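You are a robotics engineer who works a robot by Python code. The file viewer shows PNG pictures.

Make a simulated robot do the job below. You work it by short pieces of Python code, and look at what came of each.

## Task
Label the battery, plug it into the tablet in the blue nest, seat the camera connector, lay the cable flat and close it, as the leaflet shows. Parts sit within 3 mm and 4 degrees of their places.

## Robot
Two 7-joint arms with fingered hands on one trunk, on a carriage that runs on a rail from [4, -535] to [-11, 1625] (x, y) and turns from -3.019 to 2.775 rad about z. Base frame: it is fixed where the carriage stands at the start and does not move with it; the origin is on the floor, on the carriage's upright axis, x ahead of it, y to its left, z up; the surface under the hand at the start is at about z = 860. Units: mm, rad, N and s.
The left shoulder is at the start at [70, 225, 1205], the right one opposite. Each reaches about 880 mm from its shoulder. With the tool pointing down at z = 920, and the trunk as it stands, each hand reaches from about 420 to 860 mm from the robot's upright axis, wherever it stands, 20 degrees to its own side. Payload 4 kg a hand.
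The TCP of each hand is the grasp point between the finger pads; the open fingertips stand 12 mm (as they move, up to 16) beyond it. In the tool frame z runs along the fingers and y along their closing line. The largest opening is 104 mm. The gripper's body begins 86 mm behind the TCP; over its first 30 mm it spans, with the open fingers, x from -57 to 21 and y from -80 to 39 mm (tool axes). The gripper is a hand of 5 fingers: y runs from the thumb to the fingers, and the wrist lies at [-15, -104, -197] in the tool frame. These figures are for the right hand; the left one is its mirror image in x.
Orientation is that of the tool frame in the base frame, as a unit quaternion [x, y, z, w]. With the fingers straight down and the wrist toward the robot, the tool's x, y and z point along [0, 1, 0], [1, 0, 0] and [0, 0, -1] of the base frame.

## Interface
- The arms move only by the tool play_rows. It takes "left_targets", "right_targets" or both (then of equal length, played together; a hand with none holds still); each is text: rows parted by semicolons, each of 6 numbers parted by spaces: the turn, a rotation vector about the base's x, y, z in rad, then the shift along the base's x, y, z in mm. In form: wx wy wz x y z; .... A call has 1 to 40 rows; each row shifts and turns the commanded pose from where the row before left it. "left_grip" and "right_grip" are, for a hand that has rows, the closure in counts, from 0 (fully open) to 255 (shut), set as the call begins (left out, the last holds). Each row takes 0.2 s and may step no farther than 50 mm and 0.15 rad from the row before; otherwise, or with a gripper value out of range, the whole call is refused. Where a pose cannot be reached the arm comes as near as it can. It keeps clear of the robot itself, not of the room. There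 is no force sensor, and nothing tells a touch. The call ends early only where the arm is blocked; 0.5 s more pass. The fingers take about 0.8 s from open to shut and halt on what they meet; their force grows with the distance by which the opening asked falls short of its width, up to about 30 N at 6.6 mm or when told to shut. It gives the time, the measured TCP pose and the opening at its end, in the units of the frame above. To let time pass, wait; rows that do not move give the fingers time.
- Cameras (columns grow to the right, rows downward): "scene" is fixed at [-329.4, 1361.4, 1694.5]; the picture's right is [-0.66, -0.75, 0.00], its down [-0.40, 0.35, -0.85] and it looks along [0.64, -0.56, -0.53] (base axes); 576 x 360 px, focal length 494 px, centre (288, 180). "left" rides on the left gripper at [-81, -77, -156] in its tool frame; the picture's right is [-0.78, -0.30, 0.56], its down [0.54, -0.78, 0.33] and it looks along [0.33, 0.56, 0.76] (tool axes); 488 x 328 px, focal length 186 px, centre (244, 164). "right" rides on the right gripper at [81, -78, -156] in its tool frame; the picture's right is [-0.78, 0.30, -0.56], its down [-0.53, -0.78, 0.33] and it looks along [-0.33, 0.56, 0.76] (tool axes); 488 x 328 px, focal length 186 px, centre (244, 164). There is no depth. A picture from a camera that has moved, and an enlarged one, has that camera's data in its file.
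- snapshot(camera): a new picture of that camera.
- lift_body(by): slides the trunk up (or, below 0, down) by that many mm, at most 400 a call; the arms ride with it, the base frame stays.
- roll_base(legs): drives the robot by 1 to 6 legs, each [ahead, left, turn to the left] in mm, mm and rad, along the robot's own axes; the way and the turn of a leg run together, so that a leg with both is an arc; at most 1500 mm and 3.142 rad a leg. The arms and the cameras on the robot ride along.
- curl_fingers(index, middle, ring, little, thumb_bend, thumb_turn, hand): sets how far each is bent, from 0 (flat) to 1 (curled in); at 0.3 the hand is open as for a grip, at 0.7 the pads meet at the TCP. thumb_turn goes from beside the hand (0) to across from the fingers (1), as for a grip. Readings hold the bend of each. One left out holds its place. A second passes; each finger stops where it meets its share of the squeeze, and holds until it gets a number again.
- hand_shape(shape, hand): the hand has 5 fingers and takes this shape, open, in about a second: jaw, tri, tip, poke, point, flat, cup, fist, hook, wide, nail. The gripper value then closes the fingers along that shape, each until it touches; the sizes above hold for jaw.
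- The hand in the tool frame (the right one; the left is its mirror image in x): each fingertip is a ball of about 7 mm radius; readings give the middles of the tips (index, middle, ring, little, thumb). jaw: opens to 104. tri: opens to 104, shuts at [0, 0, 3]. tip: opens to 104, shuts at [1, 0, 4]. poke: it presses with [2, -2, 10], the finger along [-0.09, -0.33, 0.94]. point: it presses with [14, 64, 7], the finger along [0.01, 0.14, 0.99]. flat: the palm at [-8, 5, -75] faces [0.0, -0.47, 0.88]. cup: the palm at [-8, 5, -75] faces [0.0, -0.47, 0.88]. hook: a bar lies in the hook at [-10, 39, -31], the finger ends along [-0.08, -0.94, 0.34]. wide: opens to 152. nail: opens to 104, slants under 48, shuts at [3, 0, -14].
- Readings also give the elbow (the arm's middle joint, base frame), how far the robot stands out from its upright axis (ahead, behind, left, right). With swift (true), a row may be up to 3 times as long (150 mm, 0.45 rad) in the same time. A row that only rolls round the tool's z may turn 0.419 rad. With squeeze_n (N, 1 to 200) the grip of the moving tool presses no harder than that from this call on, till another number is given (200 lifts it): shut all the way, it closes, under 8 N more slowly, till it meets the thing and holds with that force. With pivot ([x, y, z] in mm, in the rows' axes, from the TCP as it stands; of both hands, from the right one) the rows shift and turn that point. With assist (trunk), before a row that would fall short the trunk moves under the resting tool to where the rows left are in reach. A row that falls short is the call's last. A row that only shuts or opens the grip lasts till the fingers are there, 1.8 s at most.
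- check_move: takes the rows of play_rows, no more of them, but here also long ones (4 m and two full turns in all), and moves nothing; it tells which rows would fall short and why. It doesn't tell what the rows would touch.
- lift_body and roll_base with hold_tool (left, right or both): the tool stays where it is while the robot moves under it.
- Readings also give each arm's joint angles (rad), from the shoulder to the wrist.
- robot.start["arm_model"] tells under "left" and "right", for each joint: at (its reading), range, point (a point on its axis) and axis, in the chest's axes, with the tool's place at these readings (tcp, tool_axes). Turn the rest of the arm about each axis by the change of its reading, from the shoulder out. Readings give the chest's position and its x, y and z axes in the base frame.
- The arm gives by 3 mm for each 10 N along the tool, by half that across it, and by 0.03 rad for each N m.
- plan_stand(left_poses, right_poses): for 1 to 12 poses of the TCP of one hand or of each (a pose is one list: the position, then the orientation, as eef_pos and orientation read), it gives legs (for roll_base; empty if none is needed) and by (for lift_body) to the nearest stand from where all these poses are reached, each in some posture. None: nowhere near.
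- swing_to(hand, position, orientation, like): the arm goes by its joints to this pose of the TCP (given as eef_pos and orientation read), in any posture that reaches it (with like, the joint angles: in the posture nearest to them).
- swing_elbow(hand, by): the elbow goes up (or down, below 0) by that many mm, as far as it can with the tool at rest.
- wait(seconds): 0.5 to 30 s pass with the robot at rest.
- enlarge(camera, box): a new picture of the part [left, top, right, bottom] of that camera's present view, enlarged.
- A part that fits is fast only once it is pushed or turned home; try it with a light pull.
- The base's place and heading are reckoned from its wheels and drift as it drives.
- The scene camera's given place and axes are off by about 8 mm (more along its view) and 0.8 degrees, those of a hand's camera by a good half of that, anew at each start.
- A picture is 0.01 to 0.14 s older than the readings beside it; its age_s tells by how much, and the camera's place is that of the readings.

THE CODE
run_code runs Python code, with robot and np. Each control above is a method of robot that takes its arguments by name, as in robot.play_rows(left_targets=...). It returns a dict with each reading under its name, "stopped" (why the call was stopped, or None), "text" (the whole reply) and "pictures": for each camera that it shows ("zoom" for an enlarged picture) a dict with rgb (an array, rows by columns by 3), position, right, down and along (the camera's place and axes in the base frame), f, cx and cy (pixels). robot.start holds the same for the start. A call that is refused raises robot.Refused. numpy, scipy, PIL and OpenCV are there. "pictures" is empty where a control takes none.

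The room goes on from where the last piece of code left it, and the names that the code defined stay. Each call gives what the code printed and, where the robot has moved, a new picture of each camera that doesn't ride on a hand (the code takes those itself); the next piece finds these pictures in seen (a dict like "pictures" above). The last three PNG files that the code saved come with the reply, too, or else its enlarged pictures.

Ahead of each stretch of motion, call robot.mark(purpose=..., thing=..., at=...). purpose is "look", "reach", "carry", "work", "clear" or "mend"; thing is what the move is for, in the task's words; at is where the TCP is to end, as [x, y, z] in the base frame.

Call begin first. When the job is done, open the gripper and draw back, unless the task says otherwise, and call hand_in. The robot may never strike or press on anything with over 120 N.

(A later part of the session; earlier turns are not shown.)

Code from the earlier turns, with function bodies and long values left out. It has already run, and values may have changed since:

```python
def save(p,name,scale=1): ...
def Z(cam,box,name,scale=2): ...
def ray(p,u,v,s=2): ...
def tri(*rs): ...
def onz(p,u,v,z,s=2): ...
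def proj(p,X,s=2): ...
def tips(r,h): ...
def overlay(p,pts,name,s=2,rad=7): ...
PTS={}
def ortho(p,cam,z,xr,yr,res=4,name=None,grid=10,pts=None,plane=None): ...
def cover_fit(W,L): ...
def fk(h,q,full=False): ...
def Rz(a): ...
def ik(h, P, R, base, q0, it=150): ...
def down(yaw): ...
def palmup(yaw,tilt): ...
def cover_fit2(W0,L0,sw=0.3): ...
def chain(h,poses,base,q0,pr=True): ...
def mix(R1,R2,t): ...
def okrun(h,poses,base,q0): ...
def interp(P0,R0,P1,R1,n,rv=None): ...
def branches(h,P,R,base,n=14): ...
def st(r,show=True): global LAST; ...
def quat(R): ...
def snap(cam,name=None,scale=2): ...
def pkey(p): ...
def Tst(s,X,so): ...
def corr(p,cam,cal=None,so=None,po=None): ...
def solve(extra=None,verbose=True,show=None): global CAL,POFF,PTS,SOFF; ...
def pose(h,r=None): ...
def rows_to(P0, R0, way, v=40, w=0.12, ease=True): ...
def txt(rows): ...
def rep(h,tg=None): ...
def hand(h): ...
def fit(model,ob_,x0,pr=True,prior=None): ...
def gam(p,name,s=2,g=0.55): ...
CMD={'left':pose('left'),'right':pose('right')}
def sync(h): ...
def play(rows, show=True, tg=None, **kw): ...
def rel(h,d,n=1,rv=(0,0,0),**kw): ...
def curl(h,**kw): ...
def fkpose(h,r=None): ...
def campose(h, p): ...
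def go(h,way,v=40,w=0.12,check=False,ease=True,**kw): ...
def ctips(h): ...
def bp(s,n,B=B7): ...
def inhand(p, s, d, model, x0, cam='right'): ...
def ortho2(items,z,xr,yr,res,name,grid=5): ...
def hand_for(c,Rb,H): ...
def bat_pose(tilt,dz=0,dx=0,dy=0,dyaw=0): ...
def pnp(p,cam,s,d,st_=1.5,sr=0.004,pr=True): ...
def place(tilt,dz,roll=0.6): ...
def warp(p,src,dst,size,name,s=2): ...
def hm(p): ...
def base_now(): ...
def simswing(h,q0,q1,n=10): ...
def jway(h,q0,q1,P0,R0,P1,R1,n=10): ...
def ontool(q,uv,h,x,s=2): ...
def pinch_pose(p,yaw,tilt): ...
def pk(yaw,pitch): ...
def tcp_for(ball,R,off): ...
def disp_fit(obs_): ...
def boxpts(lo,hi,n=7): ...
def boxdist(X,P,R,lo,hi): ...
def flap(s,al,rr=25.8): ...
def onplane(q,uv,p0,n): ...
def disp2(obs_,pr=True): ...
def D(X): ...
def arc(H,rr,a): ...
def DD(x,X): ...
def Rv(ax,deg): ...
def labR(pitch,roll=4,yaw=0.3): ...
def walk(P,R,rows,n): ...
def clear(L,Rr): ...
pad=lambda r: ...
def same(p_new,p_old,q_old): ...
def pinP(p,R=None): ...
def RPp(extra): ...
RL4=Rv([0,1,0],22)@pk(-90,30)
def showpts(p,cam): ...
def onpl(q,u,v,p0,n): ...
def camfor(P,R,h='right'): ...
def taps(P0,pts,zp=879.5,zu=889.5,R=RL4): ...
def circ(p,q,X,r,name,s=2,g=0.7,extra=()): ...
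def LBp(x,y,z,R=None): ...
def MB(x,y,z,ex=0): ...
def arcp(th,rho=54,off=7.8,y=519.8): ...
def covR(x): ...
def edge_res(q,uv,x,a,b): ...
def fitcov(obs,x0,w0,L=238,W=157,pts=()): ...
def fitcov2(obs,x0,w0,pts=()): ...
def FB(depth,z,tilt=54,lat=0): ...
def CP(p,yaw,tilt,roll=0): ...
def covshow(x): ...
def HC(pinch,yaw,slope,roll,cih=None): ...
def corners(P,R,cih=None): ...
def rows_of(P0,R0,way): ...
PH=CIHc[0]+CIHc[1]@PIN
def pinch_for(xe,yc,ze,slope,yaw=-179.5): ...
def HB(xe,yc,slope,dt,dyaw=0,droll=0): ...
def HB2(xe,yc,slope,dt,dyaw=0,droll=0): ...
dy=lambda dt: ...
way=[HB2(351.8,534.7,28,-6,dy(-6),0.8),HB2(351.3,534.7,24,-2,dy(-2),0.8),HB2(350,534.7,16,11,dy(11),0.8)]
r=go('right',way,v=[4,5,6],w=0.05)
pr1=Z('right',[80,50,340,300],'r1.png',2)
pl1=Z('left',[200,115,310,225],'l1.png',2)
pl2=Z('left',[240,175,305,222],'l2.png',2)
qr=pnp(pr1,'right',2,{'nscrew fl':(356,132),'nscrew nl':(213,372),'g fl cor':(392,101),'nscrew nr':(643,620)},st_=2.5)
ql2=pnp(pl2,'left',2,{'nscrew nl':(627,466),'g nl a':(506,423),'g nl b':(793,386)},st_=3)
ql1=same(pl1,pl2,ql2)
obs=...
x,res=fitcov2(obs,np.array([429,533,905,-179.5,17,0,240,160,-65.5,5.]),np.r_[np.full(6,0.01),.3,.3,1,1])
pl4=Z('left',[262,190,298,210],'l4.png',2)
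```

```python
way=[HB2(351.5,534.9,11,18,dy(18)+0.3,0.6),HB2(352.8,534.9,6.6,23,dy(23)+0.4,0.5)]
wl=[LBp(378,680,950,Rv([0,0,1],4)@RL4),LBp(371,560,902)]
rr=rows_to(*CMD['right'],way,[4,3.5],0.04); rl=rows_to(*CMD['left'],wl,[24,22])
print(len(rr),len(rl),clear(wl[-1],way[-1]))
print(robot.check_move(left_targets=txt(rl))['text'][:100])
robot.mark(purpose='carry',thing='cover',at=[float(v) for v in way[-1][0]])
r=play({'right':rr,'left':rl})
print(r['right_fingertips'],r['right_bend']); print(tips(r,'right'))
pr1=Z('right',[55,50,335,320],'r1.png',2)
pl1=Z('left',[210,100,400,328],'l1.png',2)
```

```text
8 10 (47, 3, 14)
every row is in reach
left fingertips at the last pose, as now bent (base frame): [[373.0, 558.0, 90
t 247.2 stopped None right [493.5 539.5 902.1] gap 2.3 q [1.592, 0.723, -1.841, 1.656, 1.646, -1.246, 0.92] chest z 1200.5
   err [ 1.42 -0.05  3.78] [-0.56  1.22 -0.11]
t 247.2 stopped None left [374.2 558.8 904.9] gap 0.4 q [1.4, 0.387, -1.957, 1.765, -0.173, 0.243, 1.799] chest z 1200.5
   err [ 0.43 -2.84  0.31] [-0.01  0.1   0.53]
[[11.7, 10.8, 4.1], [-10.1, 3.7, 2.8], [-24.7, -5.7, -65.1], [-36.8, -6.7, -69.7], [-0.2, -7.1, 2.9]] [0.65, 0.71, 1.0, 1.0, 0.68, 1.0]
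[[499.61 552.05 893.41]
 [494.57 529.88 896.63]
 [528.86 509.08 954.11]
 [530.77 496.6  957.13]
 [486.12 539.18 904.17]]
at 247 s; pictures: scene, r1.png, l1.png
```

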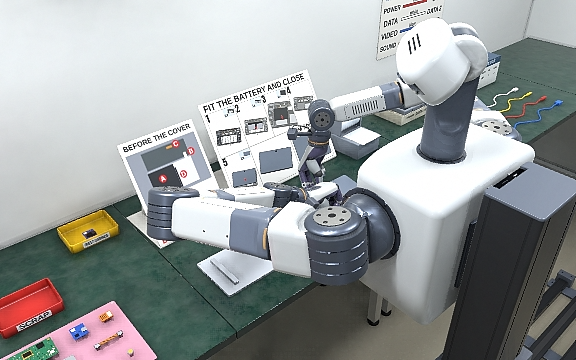

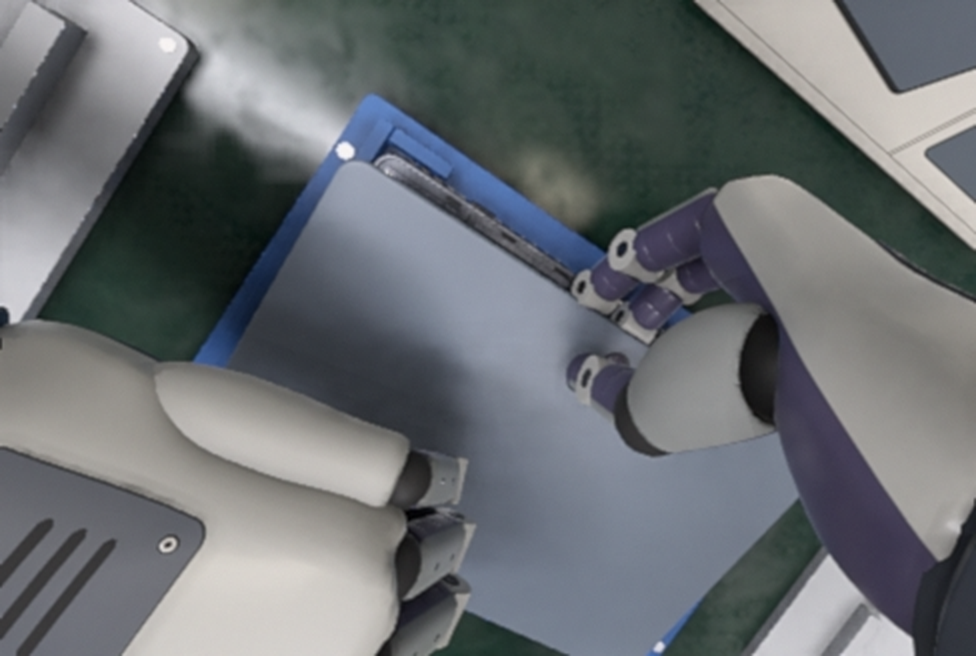

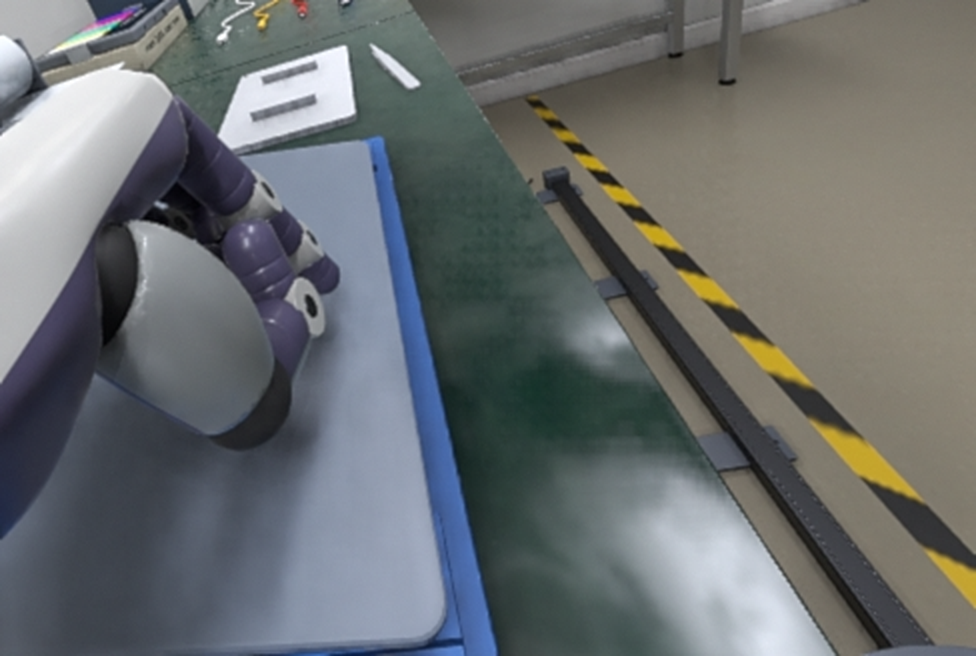

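```python
pl3=Z('left',[272,140,312,170],'l3.png',2); gam(pl3,'l3.png',2,0.7)
pl4=Z('left',[270,270,350,328],'l4.png',2); gam(pl4,'l4.png',2,0.7)
pr4=Z('right',[95,80,175,150],'r4.png',2); gam(pr4,'r4.png',2,0.7)
q=corr(pl4,'left'); print({k:proj(q,PTS[k],2).round(0).tolist() for k in ('g nl a','g nl b','g nl c','g nl d')}); q=corr(pl3,'left'); print({k:proj(q,PTS[k],2).round(0).tolist() for k in ('g nr a','g nr b','nscrew nr')})
q=corr(pr4,'right'); print({k:proj(q,PTS[k],2).round(0).tolist() for k in ('g fl cor','g fl out','nscrew fl','screw fl')})
```

```text
{'g nl a': [-279.0, 818.0], 'g nl b': [324.0, 758.0], 'g nl c': [215.0, 86.0], 'g nl d': [134.0, 110.0]}
{'g nr a': [-88.0, 377.0], 'g nr b': [-163.0, 398.0], 'nscrew nr': [-349.0, 256.0]}
{'g fl cor': [697.0, 170.0], 'g fl out': [528.0, 434.0], 'nscrew fl': [562.0, 301.0], 'screw fl': [741.0, 388.0]}
at 247 s; pictures: l3.png, l4.png, r4.png
```

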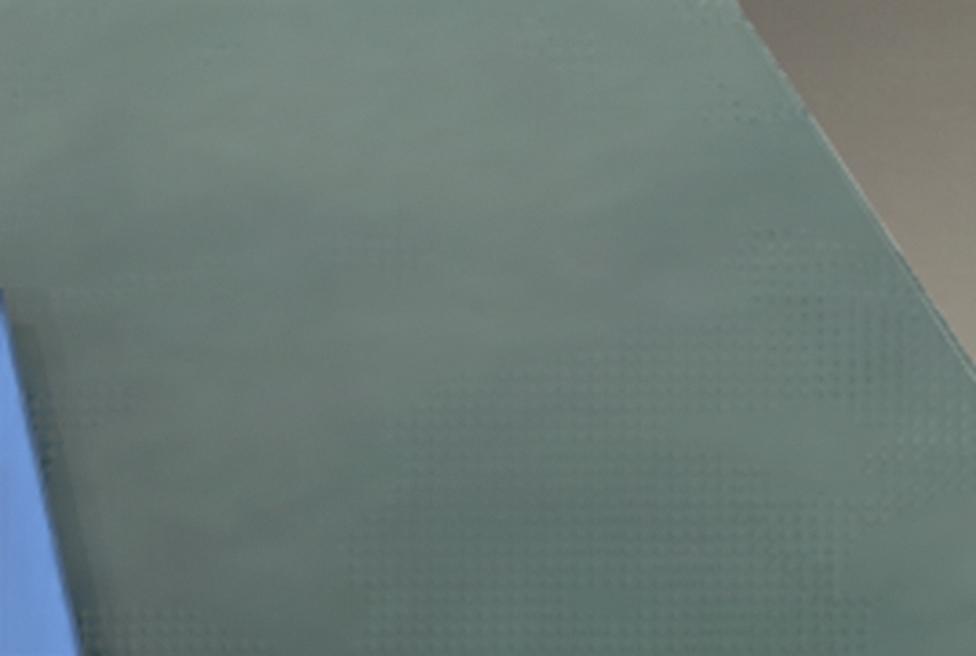

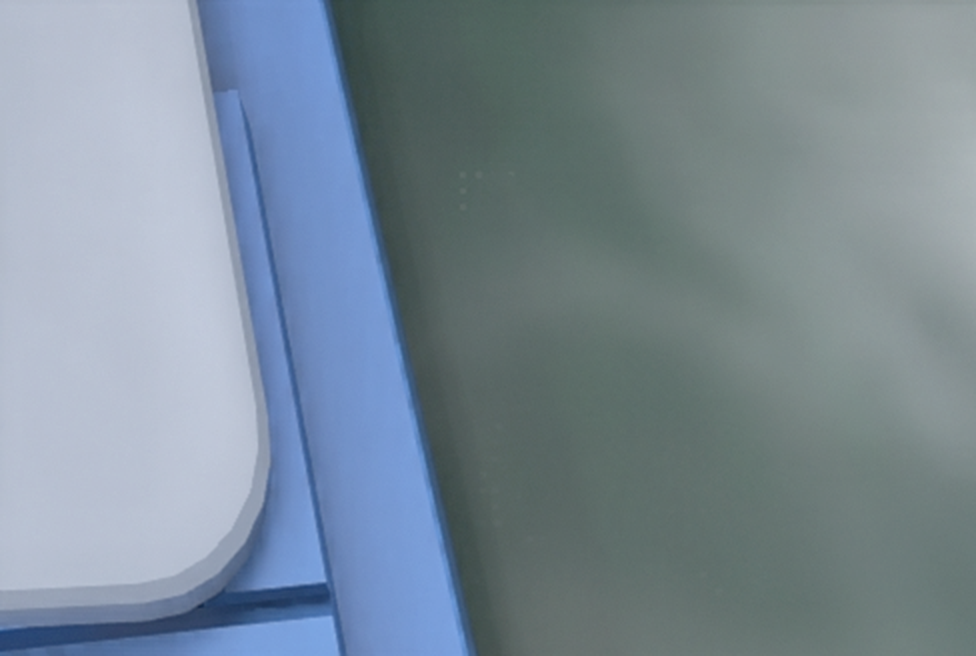

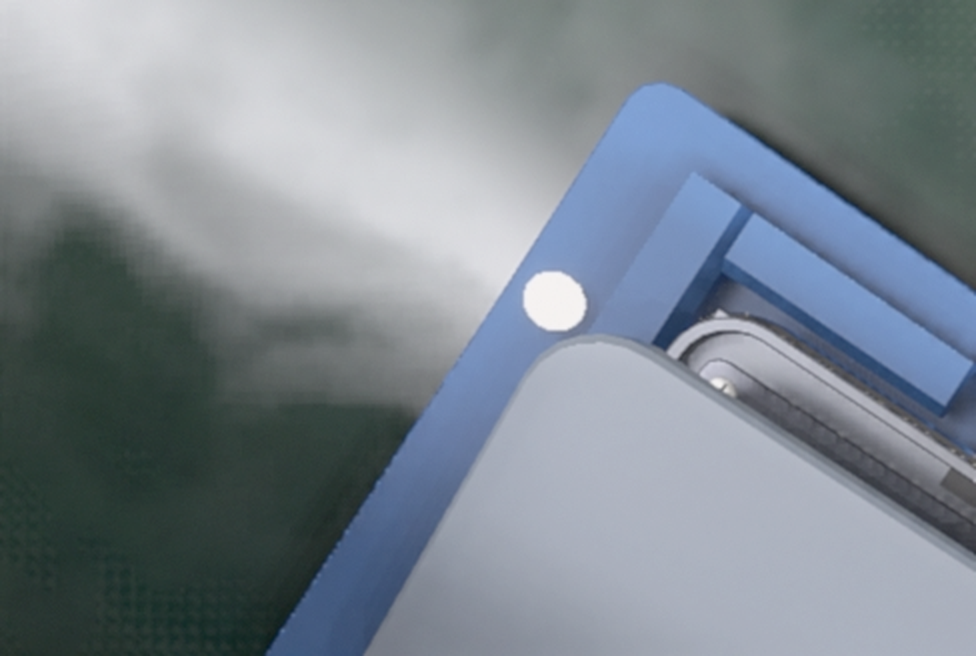

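```python
pl3=Z('left',[240,138,280,165],'l3.png',2); gam(pl3,'l3.png',2,0.7)
pr5=Z('right',[215,275,315,328],'r5.png',2); gam(pr5,'r5.png',2,0.7)
q=corr(pl3,'left'); print({k:proj(q,PTS[k],2).round(0).tolist() for k in ('g nr a','g nr b','nscrew nr')})
q=corr(pr5,'right'); print({k:proj(q,PTS[k],2).round(0).tolist() for k in ('g nr a','g nr b','nscrew nr')})
```

```text
{'g nr a': [626.0, 467.0], 'g nr b': [542.0, 491.0], 'nscrew nr': [336.0, 333.0]}
{'g nr a': [245.0, 573.0], 'g nr b': [268.0, 539.0], 'nscrew nr': [550.0, 534.0]}
at 247 s; pictures: l3.png, r5.png
```

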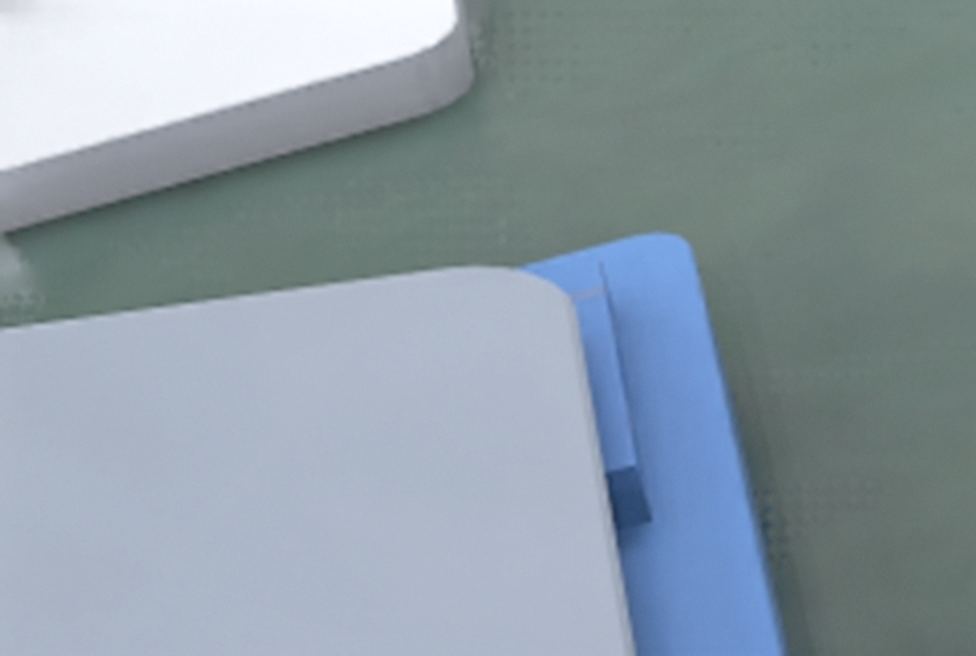

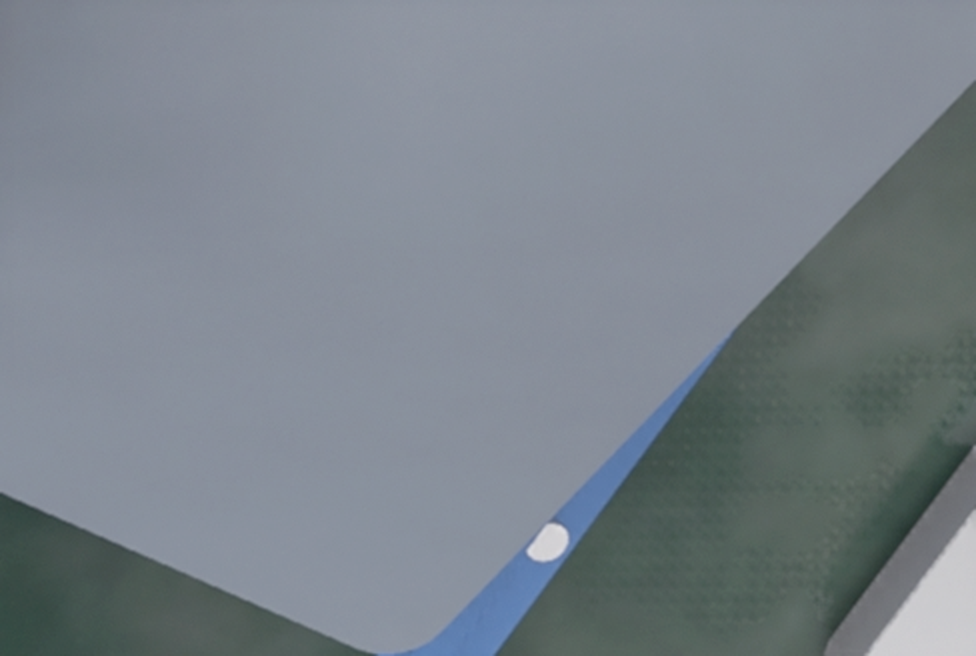

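```python
def pnpm(lst,cam,st_=2.5):
    p0=lst[0][0]; d={}
    for p,dd in lst:
        for n,uv in dd.items():
            o,dr=ray(p,*uv); d[n]=tuple(proj(p0,o+300*dr,2))
    return pnp(p0,cam,2,d,st_=st_)
qr=pnpm([(pr1,{}),(pr4,{'nscrew fl':(555,301),'g fl cor':(694,173)}),(pr5,{'nscrew nr':(546,541)})],'right')
ql1=pnpm([(pl1,{}),(pl4,{'g nl c':(238,89)}),(pl3,{'g nr a':(636,465)})],'left')
qr4=same(pr4,pr1,qr); qr5=same(pr5,pr1,qr); ql3=same(pl3,pl1,ql1); ql4=same(pl4,pl1,ql1)
print('tablet shift',onz(qr4,722,388,878.3)-PTS['screw fl'],'far rim',onz(qr4,790,340,879.3),onz(qr4,976,462,879.3))
print('guide checks',onz(ql4,327,582,876.2),onz(ql4,333,615,876.2))
obs=[(qr4,'near',(660,358)),(qr4,'near',(976,566)),(qr,'near',(570,290)),(qr4,'right',(520,388)),(qr4,'right',(368,650)),(qr,'right',(228,367)),(qr5,'far',(0,493)),(qr5,'far',(350,643)),(qr5,'left',(450,628)),(qr5,'left',(976,80)),
 (ql3,'left',(0,329)),(ql3,'left',(430,269)),(ql3,'far',(580,320)),(ql3,'far',(636,650)),(ql4,'far',(197,0)),(ql4,'far',(265,400)),(ql4,'right',(0,609)),(ql4,'right',(140,602))]
x,res=fitcov2(obs,np.array([432,534,893,-179.5,8,0,240,160,-65.5,5.]),np.r_[np.full(6,0.01),.5,.5,1,1]); print(x,res[:-10].round(1)); covshow(x)
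```

```text
pnp [ 0.37 -0.2  -0.42] [ 0.01 -0.02  0.05] [ 0.  0. -0. -0.  0. -0.]
pnp [ 1.4  -0.42 -0.04] [ 0.01 -0.03 -0.07] [-0.  0.  1.  0.]
tablet shift [-0.6   1.11  0.46] far rim [514.99 644.58 879.3 ] [515.45 622.55 879.3 ]
guide checks [348.22 653.02 876.2 ] [348.2  654.47 876.2 ]
[ 430.48  534.86  891.96 -179.28    8.36    0.59  240.85  161.32  -65.5     5.  ] [-0.4 -0.5  1.3 -0.2 -0.3  0.5 -0.2  0.2  0.4  0.  -0.1 -0.1 -0.4 -0.2  0.1  0.2 -0.1 -0.1]
nl [511.61 415.46 904.92]
nr [508.94 656.28 902.46]
fl [352.02 413.45 881.45]
fr [349.34 654.27 878.99]
nm [510.27 535.87 903.69]
tips in cover frame [[-68.8, -16.4, -8.5], [-64.0, 5.7, -4.7], [-56.9, -3.6, 4.0]]
at 247 s; pictures: none, as the robot has not moved
```

```python
P0,R0=CMD['right']
tgt=(P0+np.array([5.6,-0.3,-0.3]),R0)
robot.mark(purpose='carry',thing='cover',at=[float(v) for v in tgt[0]])
r=go('right',[tgt],v=1.8)
print(r['right_fingertips'],r['right_bend']); print(tips(r,'right'))
pr1=Z('right',[55,50,335,320],'r1.png',2)
pl1=Z('left',[210,100,400,328],'l1.png',2)
pr5=Z('right',[215,275,315,328],'r5.png',2)
pl3=Z('left',[240,138,280,165],'l3.png',2); gam(pl3,'l3.png',2,0.7)
pl4=Z('left',[250,270,330,328],'l4.png',2); gam(pl4,'l4.png',2,0.7)
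pr4=Z('right',[95,80,175,150],'r4.png',2); gam(pr4,'r4.png',2,0.7)
```

```text
t 248.8 stopped None right [498.  539.5 901.6] gap 2.0 q [1.587, 0.712, -1.838, 1.635, 1.648, -1.246, 0.904] chest z 1200.5
   err [0.32 0.25 3.58] [-0.51  1.21  0.04]
[[10.7, 9.7, 4.4], [-8.5, 3.8, 2.7], [-24.7, -5.7, -65.1], [-36.8, -6.7, -69.7], [1.6, -9.6, 2.2]] [0.67, 0.71, 1.0, 1.0, 0.68, 1.0]
[[503.02 551.05 893.27]
 [499.25 531.48 896.3 ]
 [533.43 509.13 953.59]
 [535.37 496.65 956.59]
 [489.1  540.75 905.94]]
at 249 s; pictures: scene, l3.png, l4.png, r4.png
```

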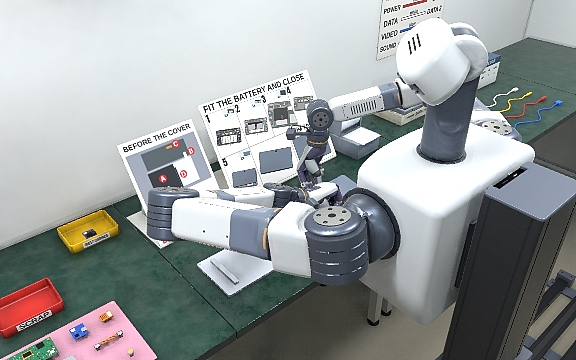

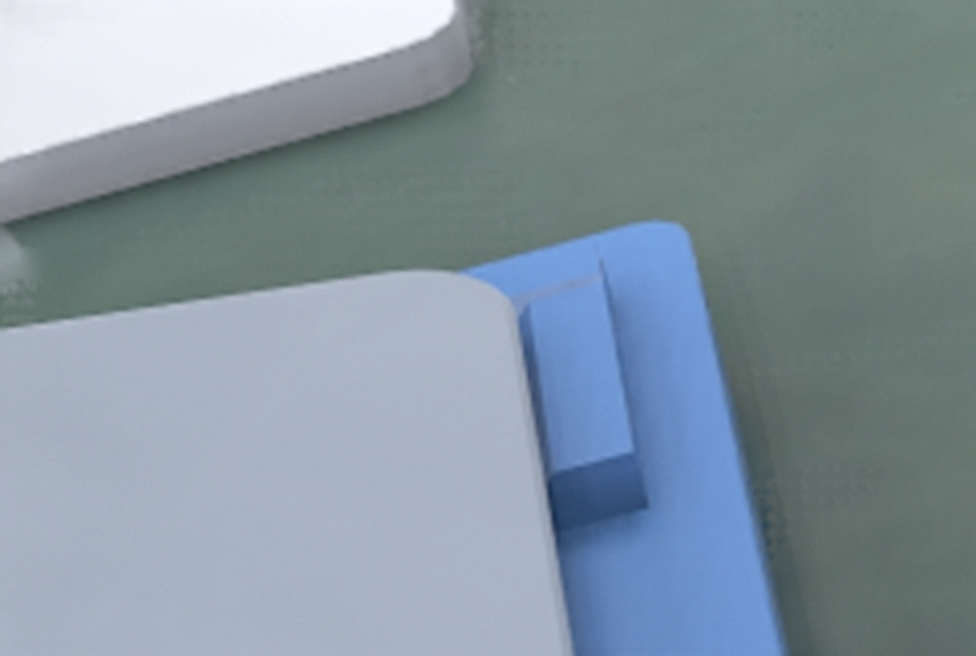

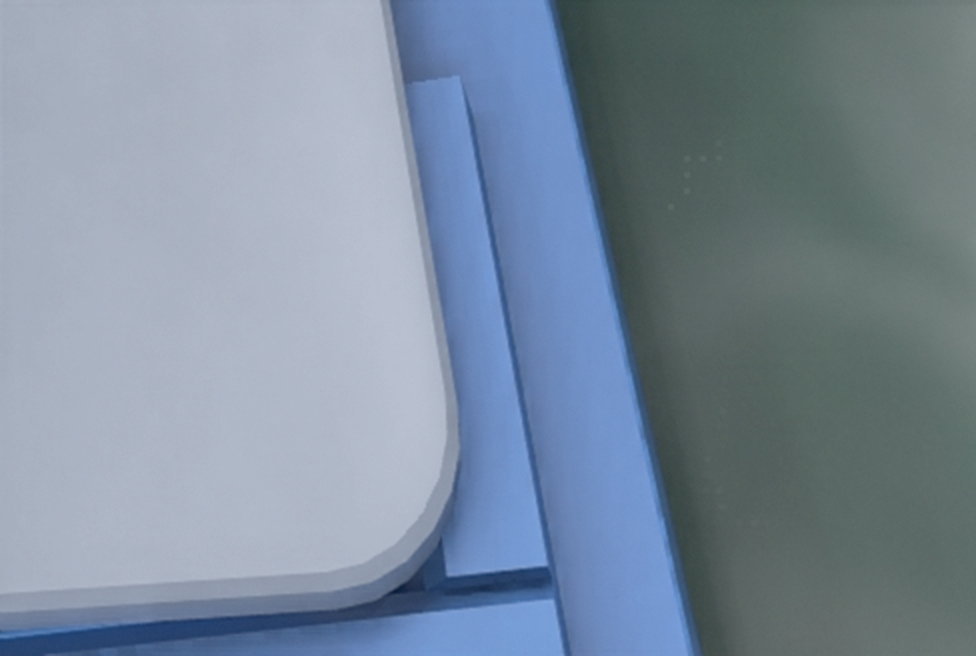

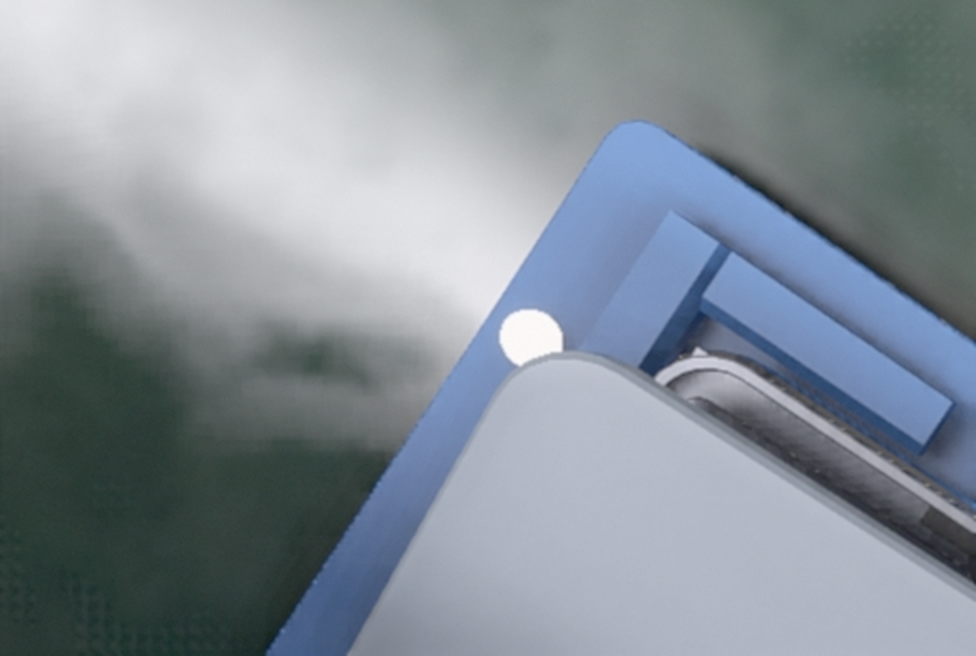

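```python
qr=pnpm([(pr1,{}),(pr4,{'nscrew fl':(531,338),'g fl cor':(672,211)})],'right')
ql1=pnpm([(pl1,{}),(pl4,{'g nl c':(460,75)}),(pl3,{'g nr a':(633,453),'g nr b':(552,474)})],'left')
qr4=same(pr4,pr1,qr); qr5=same(pr5,pr1,qr); ql3=same(pl3,pl1,ql1); ql4=same(pl4,pl1,ql1)
print('far rim',onz(qr4,770,375,879.3),onz(qr4,976,516,879.3))
print('guide checks',onz(ql4,548,566,876.2),onz(ql4,554,599,876.2),onz(ql4,446,576,876.2))
obs=[(qr4,'near',(640,375)),(qr4,'near',(976,596)),(qr4,'right',(497,398)),(qr4,'right',(350,650)),
 (ql3,'left',(0,329)),(ql3,'left',(375,272)),(ql3,'far',(519,320)),(ql3,'far',(575,650)),(ql4,'far',(389,0)),(ql4,'far',(456,400)),(ql4,'right',(0,612)),(ql4,'right',(325,593))]
x,res=fitcov2(obs,np.array([434,534.5,892,-179.5,8.3,0,240.5,160.8,-65.5,5.]),np.r_[np.full(2,0.01),0.5,0.01,0.5,1,.5,.5,1,1]); print(x,res[:-10].round(1)); covshow(x)
save(pr1,'r1.png',2); gam(pr5,'r5.png',2,0.7)
```

```text
pnp [0.59 0.26 0.06] [ 0.   -0.02  0.01] [ 0.  1. -0. -1.]
pnp [0.92 0.75 0.82] [-0.03 -0.02 -0.12] [-0.  0.  1. -0.  0. -0.]
far rim [515.36 644.62 879.3 ] [515.27 620.03 879.3 ]
guide checks [348.21 652.98 876.2 ] [348.19 654.44 876.2 ] [353.83 652.96 876.2 ]
[ 433.06  535.97  891.97 -178.93    7.97    0.26  240.61  160.85  -65.5     5.  ] [ 0.2 -0.2  0.2 -0.1 -0.   0.1  0.1  0.  -0.1 -0.1 -0.  -0.1]
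nl [514.88 417.18 903.66]
nr [510.52 657.75 902.59]
fl [355.61 414.2  881.36]
fr [351.25 654.76 880.29]
nm [512.7  537.46 903.13]
tips in cover frame [[-69.7, -13.8, -8.4], [-66.1, 5.7, -4.9], [-57.5, -3.7, 6.1]]
at 249 s; pictures: r1.png, r5.png
```

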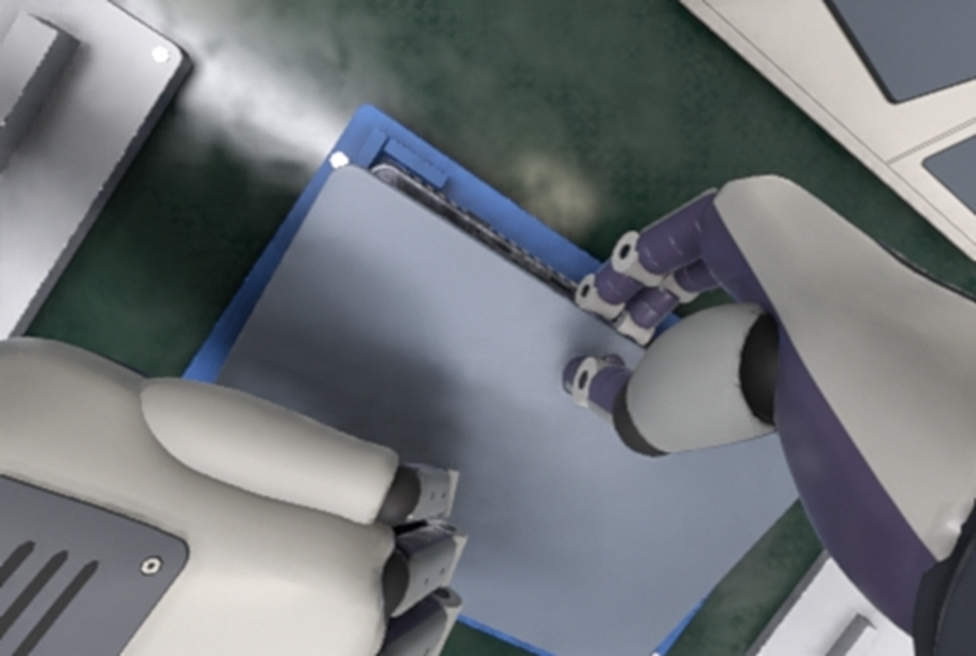

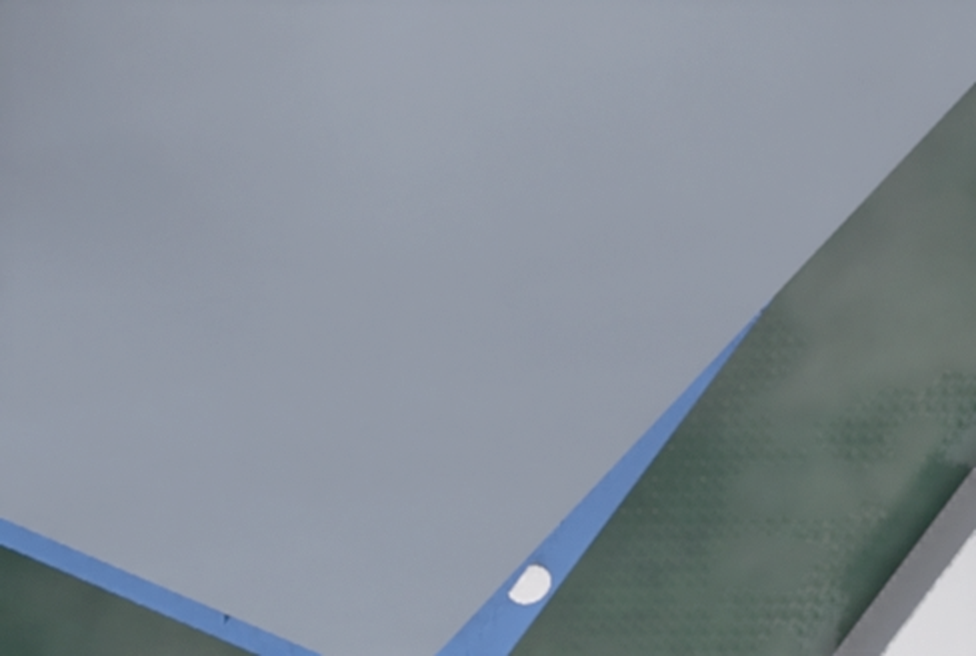

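```python
P0,R0=CMD['right']; pp=P0+R0@PH
R1=Rv([0,0,1],-0.6)@R0
tgt=(pp+np.array([3.0,-2.6,0.0])-R1@PH,R1)
robot.mark(purpose='carry',thing='cover',at=[float(v) for v in tgt[0]])
r=go('right',[tgt],v=1.6)
print(r['right_fingertips'],r['right_bend']); print(tips(r,'right'))
pr1=Z('right',[55,50,335,320],'r1.png',2)
pl1=Z('left',[210,100,400,328],'l1.png',2)
pl3=Z('left',[240,138,280,165],'l3.png',2); gam(pl3,'l3.png',2,0.7)
pl4=Z('left',[250,270,330,328],'l4.png',2); gam(pl4,'l4.png',2,0.7)
pr4=Z('right',[95,80,175,150],'r4.png',2); gam(pr4,'r4.png',2,0.7)
```

```text
t 249.8 stopped None right [501.7 536.1 903.1] gap 0.0 q [1.587, 0.714, -1.836, 1.623, 1.653, -1.251, 0.908] chest z 1200.5
   err [ 1.02 -0.56  5.08] [-0.42  1.35 -0.4 ]
[[14.5, 9.1, 3.9], [-7.3, 3.1, 2.3], [-24.7, -5.7, -65.1], [-36.8, -6.7, -69.7], [2.4, -10.2, 2.6]] [0.65, 0.71, 1.0, 1.0, 0.68, 1.0]
[[506.85 551.27 895.91]
 [502.52 529.19 898.66]
 [536.69 505.03 954.97]
 [538.41 492.51 957.96]
 [492.14 538.32 907.59]]
at 250 s; pictures: scene, l3.png, l4.png, r4.png
```

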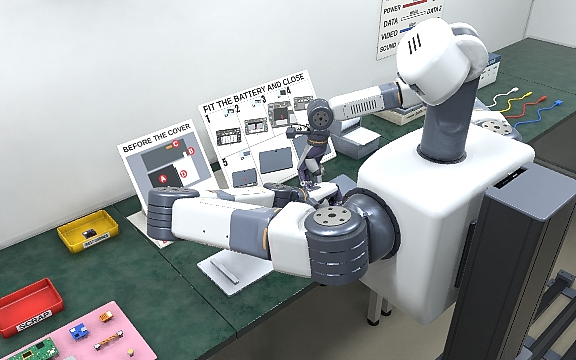

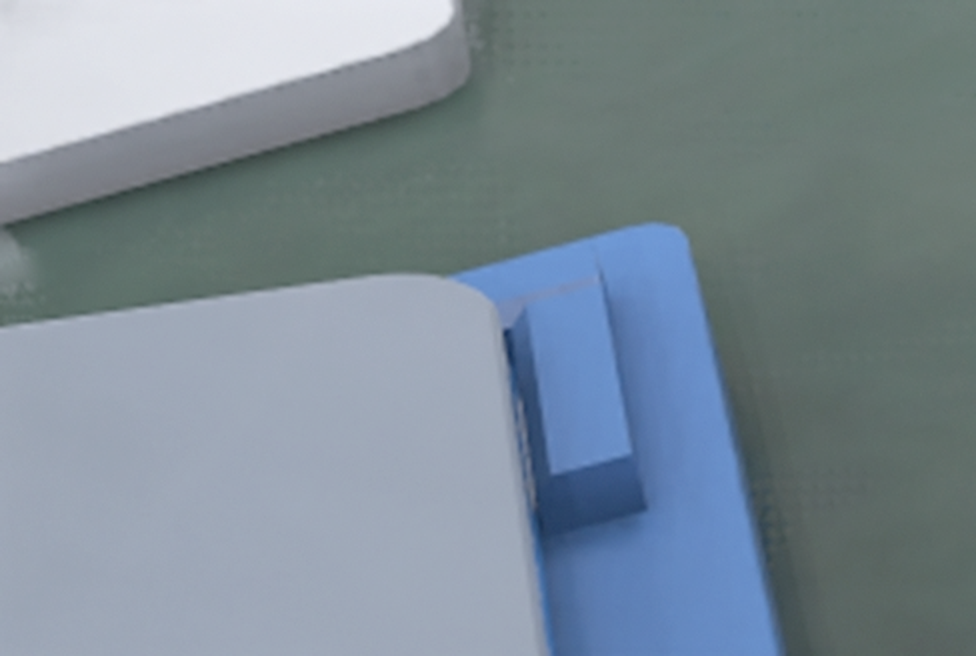

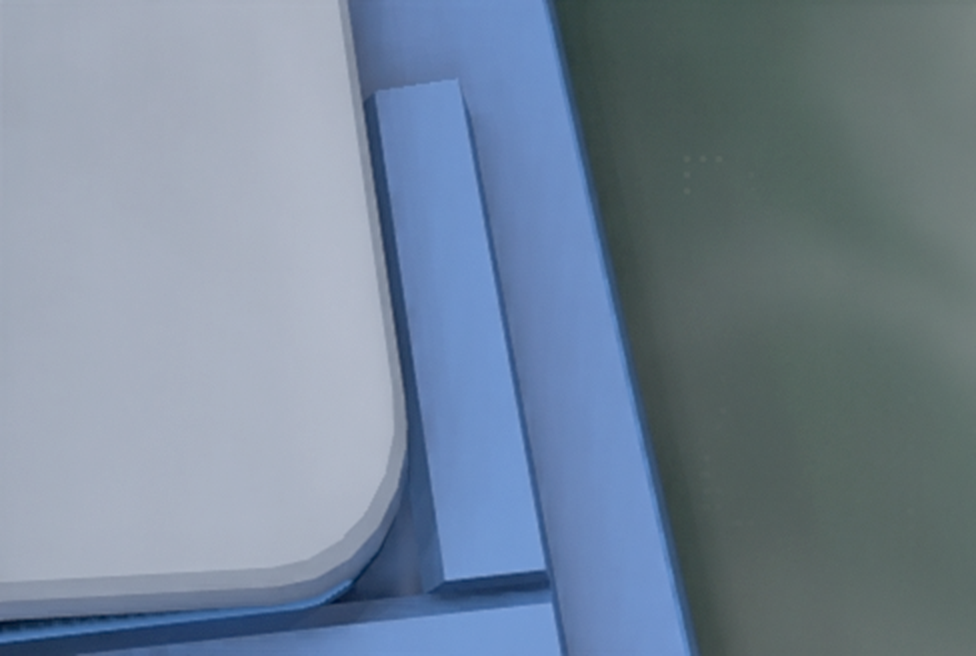

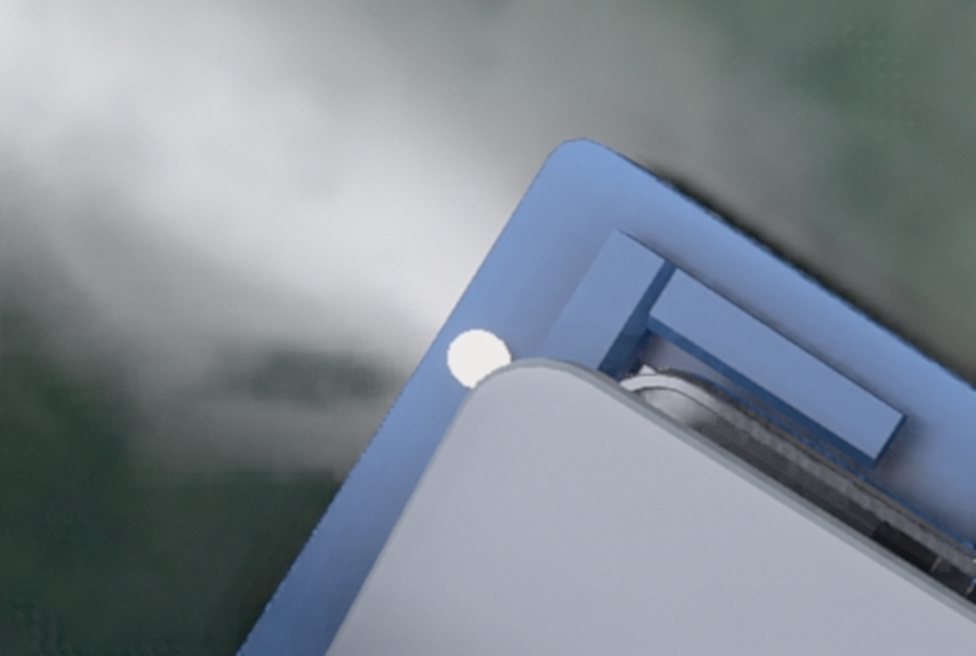

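```python
qr=pnpm([(pr1,{}),(pr4,{'nscrew fl':(479,358),'g fl cor':(620,229)})],'right')
ql1=pnpm([(pl1,{}),(pl4,{'g nl c':(458,79),'g nl d':(375,93)}),(pl3,{'g nr a':(631,455),'g nr b':(550,476)})],'left')
qr4=same(pr4,pr1,qr); ql3=same(pl3,pl1,ql1); ql4=same(pl4,pl1,ql1)
print('far rim',onz(qr4,720,395,879.3),onz(qr4,976,562,879.3))
print('guide checks',onz(ql4,546,570,876.2),onz(ql4,552,603,876.2),onz(ql4,444,581,876.2))
obs=[(qr4,'near',(605,384)),(qr4,'near',(976,620)),(qr4,'right',(462,406)),(qr4,'right',(328,650)),
 (ql3,'left',(0,326)),(ql3,'left',(360,275)),(ql3,'far',(501,325)),(ql3,'far',(551,650)),(ql4,'far',(348,0)),(ql4,'far',(404,400)),(ql4,'right',(0,603)),(ql4,'right',(275,586))]
x,res=fitcov2(obs,np.array([434,534.5,892,-179.5,8.3,0,240.5,160.8,-65.5,5.]),np.r_[np.full(2,0.01),0.5,0.01,0.5,1,.5,.5,1,1]); print(x,res[:-10].round(1)); covshow(x)
print('tablet body left',onz(ql4,0,640,877),onz(ql4,300,604,877),'near',onz(ql3,538,500,877))
```

```text
pnp [ 0.15 -0.11 -0.21] [-0.01 -0.01  0.02] [ 1.  1. -1. -1.]
pnp [0.98 0.93 0.91] [-0.03 -0.02 -0.11] [-1. -1.  0.  2.  1. -0.  0. -0.]
far rim [515.09 644.35 879.3 ] [514.99 614.02 879.3 ]
guide checks [348.22 653.26 876.2 ] [348.2  654.72 876.2 ] [353.86 653.28 876.2 ]
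[ 434.72  535.25  892.4  -179.34    8.13    0.19  240.67  160.48  -65.5     5.  ] [ 0.1 -0.2  0.  -0.   0.1  0.   0.1 -0.1 -0.   0.1 -0.1  0. ]
nl [515.49 415.85 904.15]
nr [512.81 656.5  903.34]
fl [356.62 414.01 881.46]
fr [353.95 654.66 880.65]
nm [514.15 536.18 903.74]
tips in cover frame [[-72.1, -15.2, -6.7], [-67.9, 6.8, -3.4], [-59.0, -2.4, 6.9]]
tablet body left [379.26 654.16 877.  ] [361.86 653.92 877.  ] near [356.24 442.24 877.  ]
at 250 s; pictures: none, as the robot has not moved
```

```python
tg=LBp(370,560,884.5)
robot.mark(purpose='work',thing='cover',at=[float(v) for v in tg[0]])
r=go('left',[LBp(370.3,560,892),tg],v=[7,3])
print(tips(r,'left')[0])
robot.mark(purpose='clear',thing='cover',at=[float(v) for v in CMD['right'][0]])
r=st(robot.curl_fingers(thumb_bend=0.56,hand='right'),False)
rep('right',CMD['right']); rep('left',CMD['left'])
print(r['right_fingertips'],r['right_bend']); print(tips(r,'right'))
pr1=Z('right',[55,50,335,320],'r1.png',2)
pl1=Z('left',[210,100,400,328],'l1.png',2)
pr4=Z('right',[95,80,175,150],'r4.png',2); gam(pr4,'r4.png',2,0.7)
pl3=Z('left',[235,125,275,152],'l3.png',2); gam(pl3,'l3.png',2,0.7)
pl4=Z('left',[250,270,330,328],'l4.png',2); gam(pl4,'l4.png',2,0.7)
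save(pr1,'r1.png',2)
```

```text
t 251.0 stopped None left [373.8 559.2 891.7] gap 0.4 q [1.358, 0.386, -1.948, 1.738, -0.182, 0.253, 1.77] chest z 1200.8
   err [ 1.03 -2.44  4.61] [-0.38 -0.03  0.52]
[371.07 558.05 890.52]
t 252.3 stopped None right [502.5 534.2 900.3] gap 22.2 q [1.583, 0.726, -1.834, 1.637, 1.632, -1.229, 0.909] chest z 1201.3
   err [ 1.82 -2.46  2.28] [-0.2   0.22 -0.03]
t 252.3 stopped None left [373.8 558.3 891.1] gap 0.4 q [1.358, 0.386, -1.946, 1.738, -0.182, 0.253, 1.77] chest z 1201.3
   err [ 1.03 -3.34  4.01] [-0.38 -0.03  0.52]
[[10.9, 10.6, 3.5], [-9.7, 3.6, 2.2], [-24.7, -5.7, -65.1], [-35.9, -5.2, -70.7], [0.8, -24.9, 2.3]] [0.66, 0.71, 1.0, 1.0, 0.58, 1.0]
[[509.06 545.88 892.31]
 [503.87 524.94 895.37]
 [536.67 503.15 952.73]
 [540.23 491.5  955.69]
 [481.25 534.01 913.51]]
at 252 s; pictures: scene, l3.png, l4.png, r1.png
```

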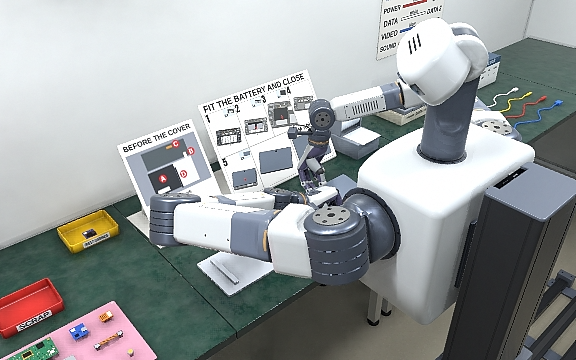

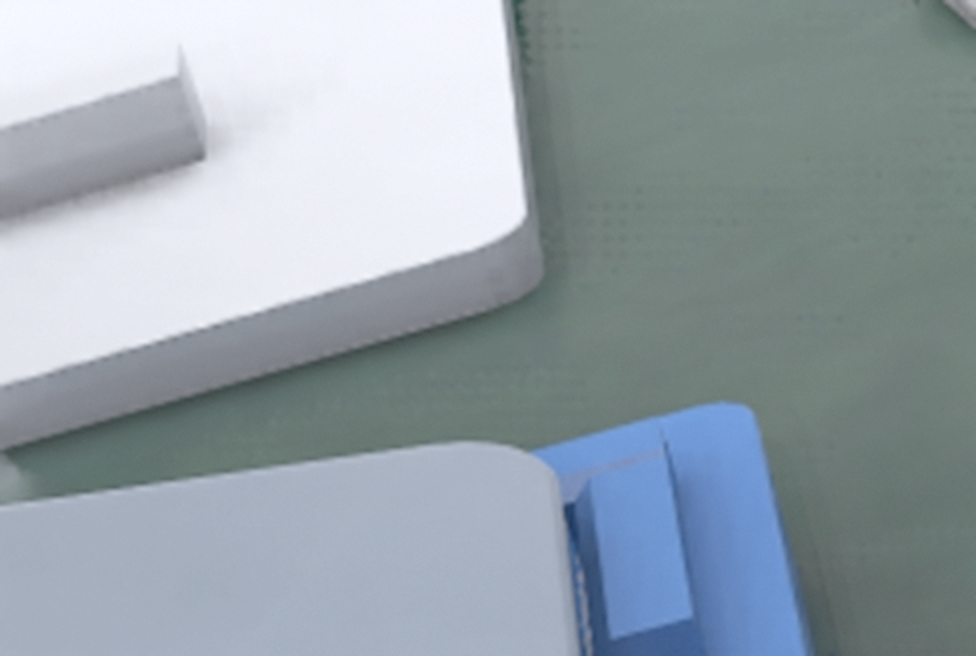

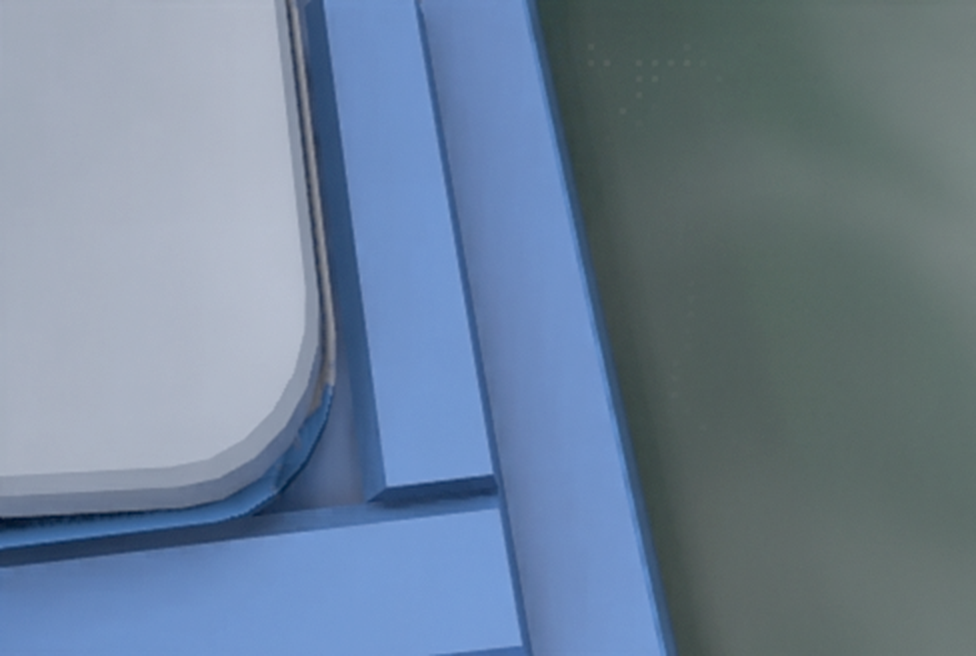

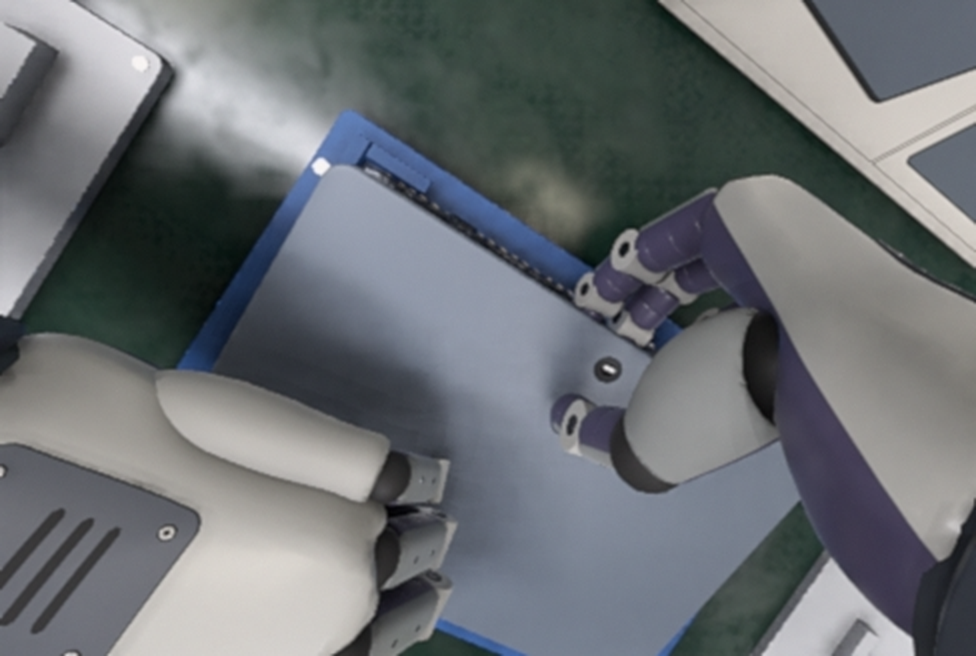

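```python
gam(pr4,'r4.png',2,0.7)
PTS['g nl e']=np.array([348.2,653.2,876.2]); PTS['g nl f']=np.array([353.85,653.2,876.2])
ql1=pnpm([(pl1,{}),(pl4,{'g nl e':(494,475),'g nl f':(385,486)}),(pl3,{'g nr a':(693,618),'g nr b':(611,638)})],'left')
ql3=same(pl3,pl1,ql1); ql4=same(pl4,pl1,ql1)
print('cover near edge',onz(ql4,286,0,881),onz(ql4,320,320,881),onz(ql3,560,500,881),onz(ql3,580,650,881))
print('cover left edge',onz(ql4,0,496,883.5),onz(ql4,190,487,882),'right',onz(ql3,430,444,882))
print('body near',onz(ql4,303,0,877),onz(ql4,336,330,877),onz(ql3,592,640,877),'left',onz(ql4,0,549,877),onz(ql4,230,517,877))
```

```text
pnp [ 1.12 -0.06 -1.36] [ 0.07 -0.01 -0.08] [-0. -0. -0.  0.  1. -0.  0.  0.]
cover near edge [355.49 630.13 881.  ] [355.51 647.38 881.  ] [356.88 424.78 881.  ] [356.54 447.67 881.  ]
cover left edge [372.59 654.61 883.5 ] [362.91 654.56 882.  ] right [365.5 412.  882. ]
body near [355.1  627.94 877.  ] [355.36 646.15 877.  ] [356.4  438.58 877.  ] left [374.58 654.35 877.  ] [362.01 654.07 877.  ]
at 252 s; pictures: r4.png
```

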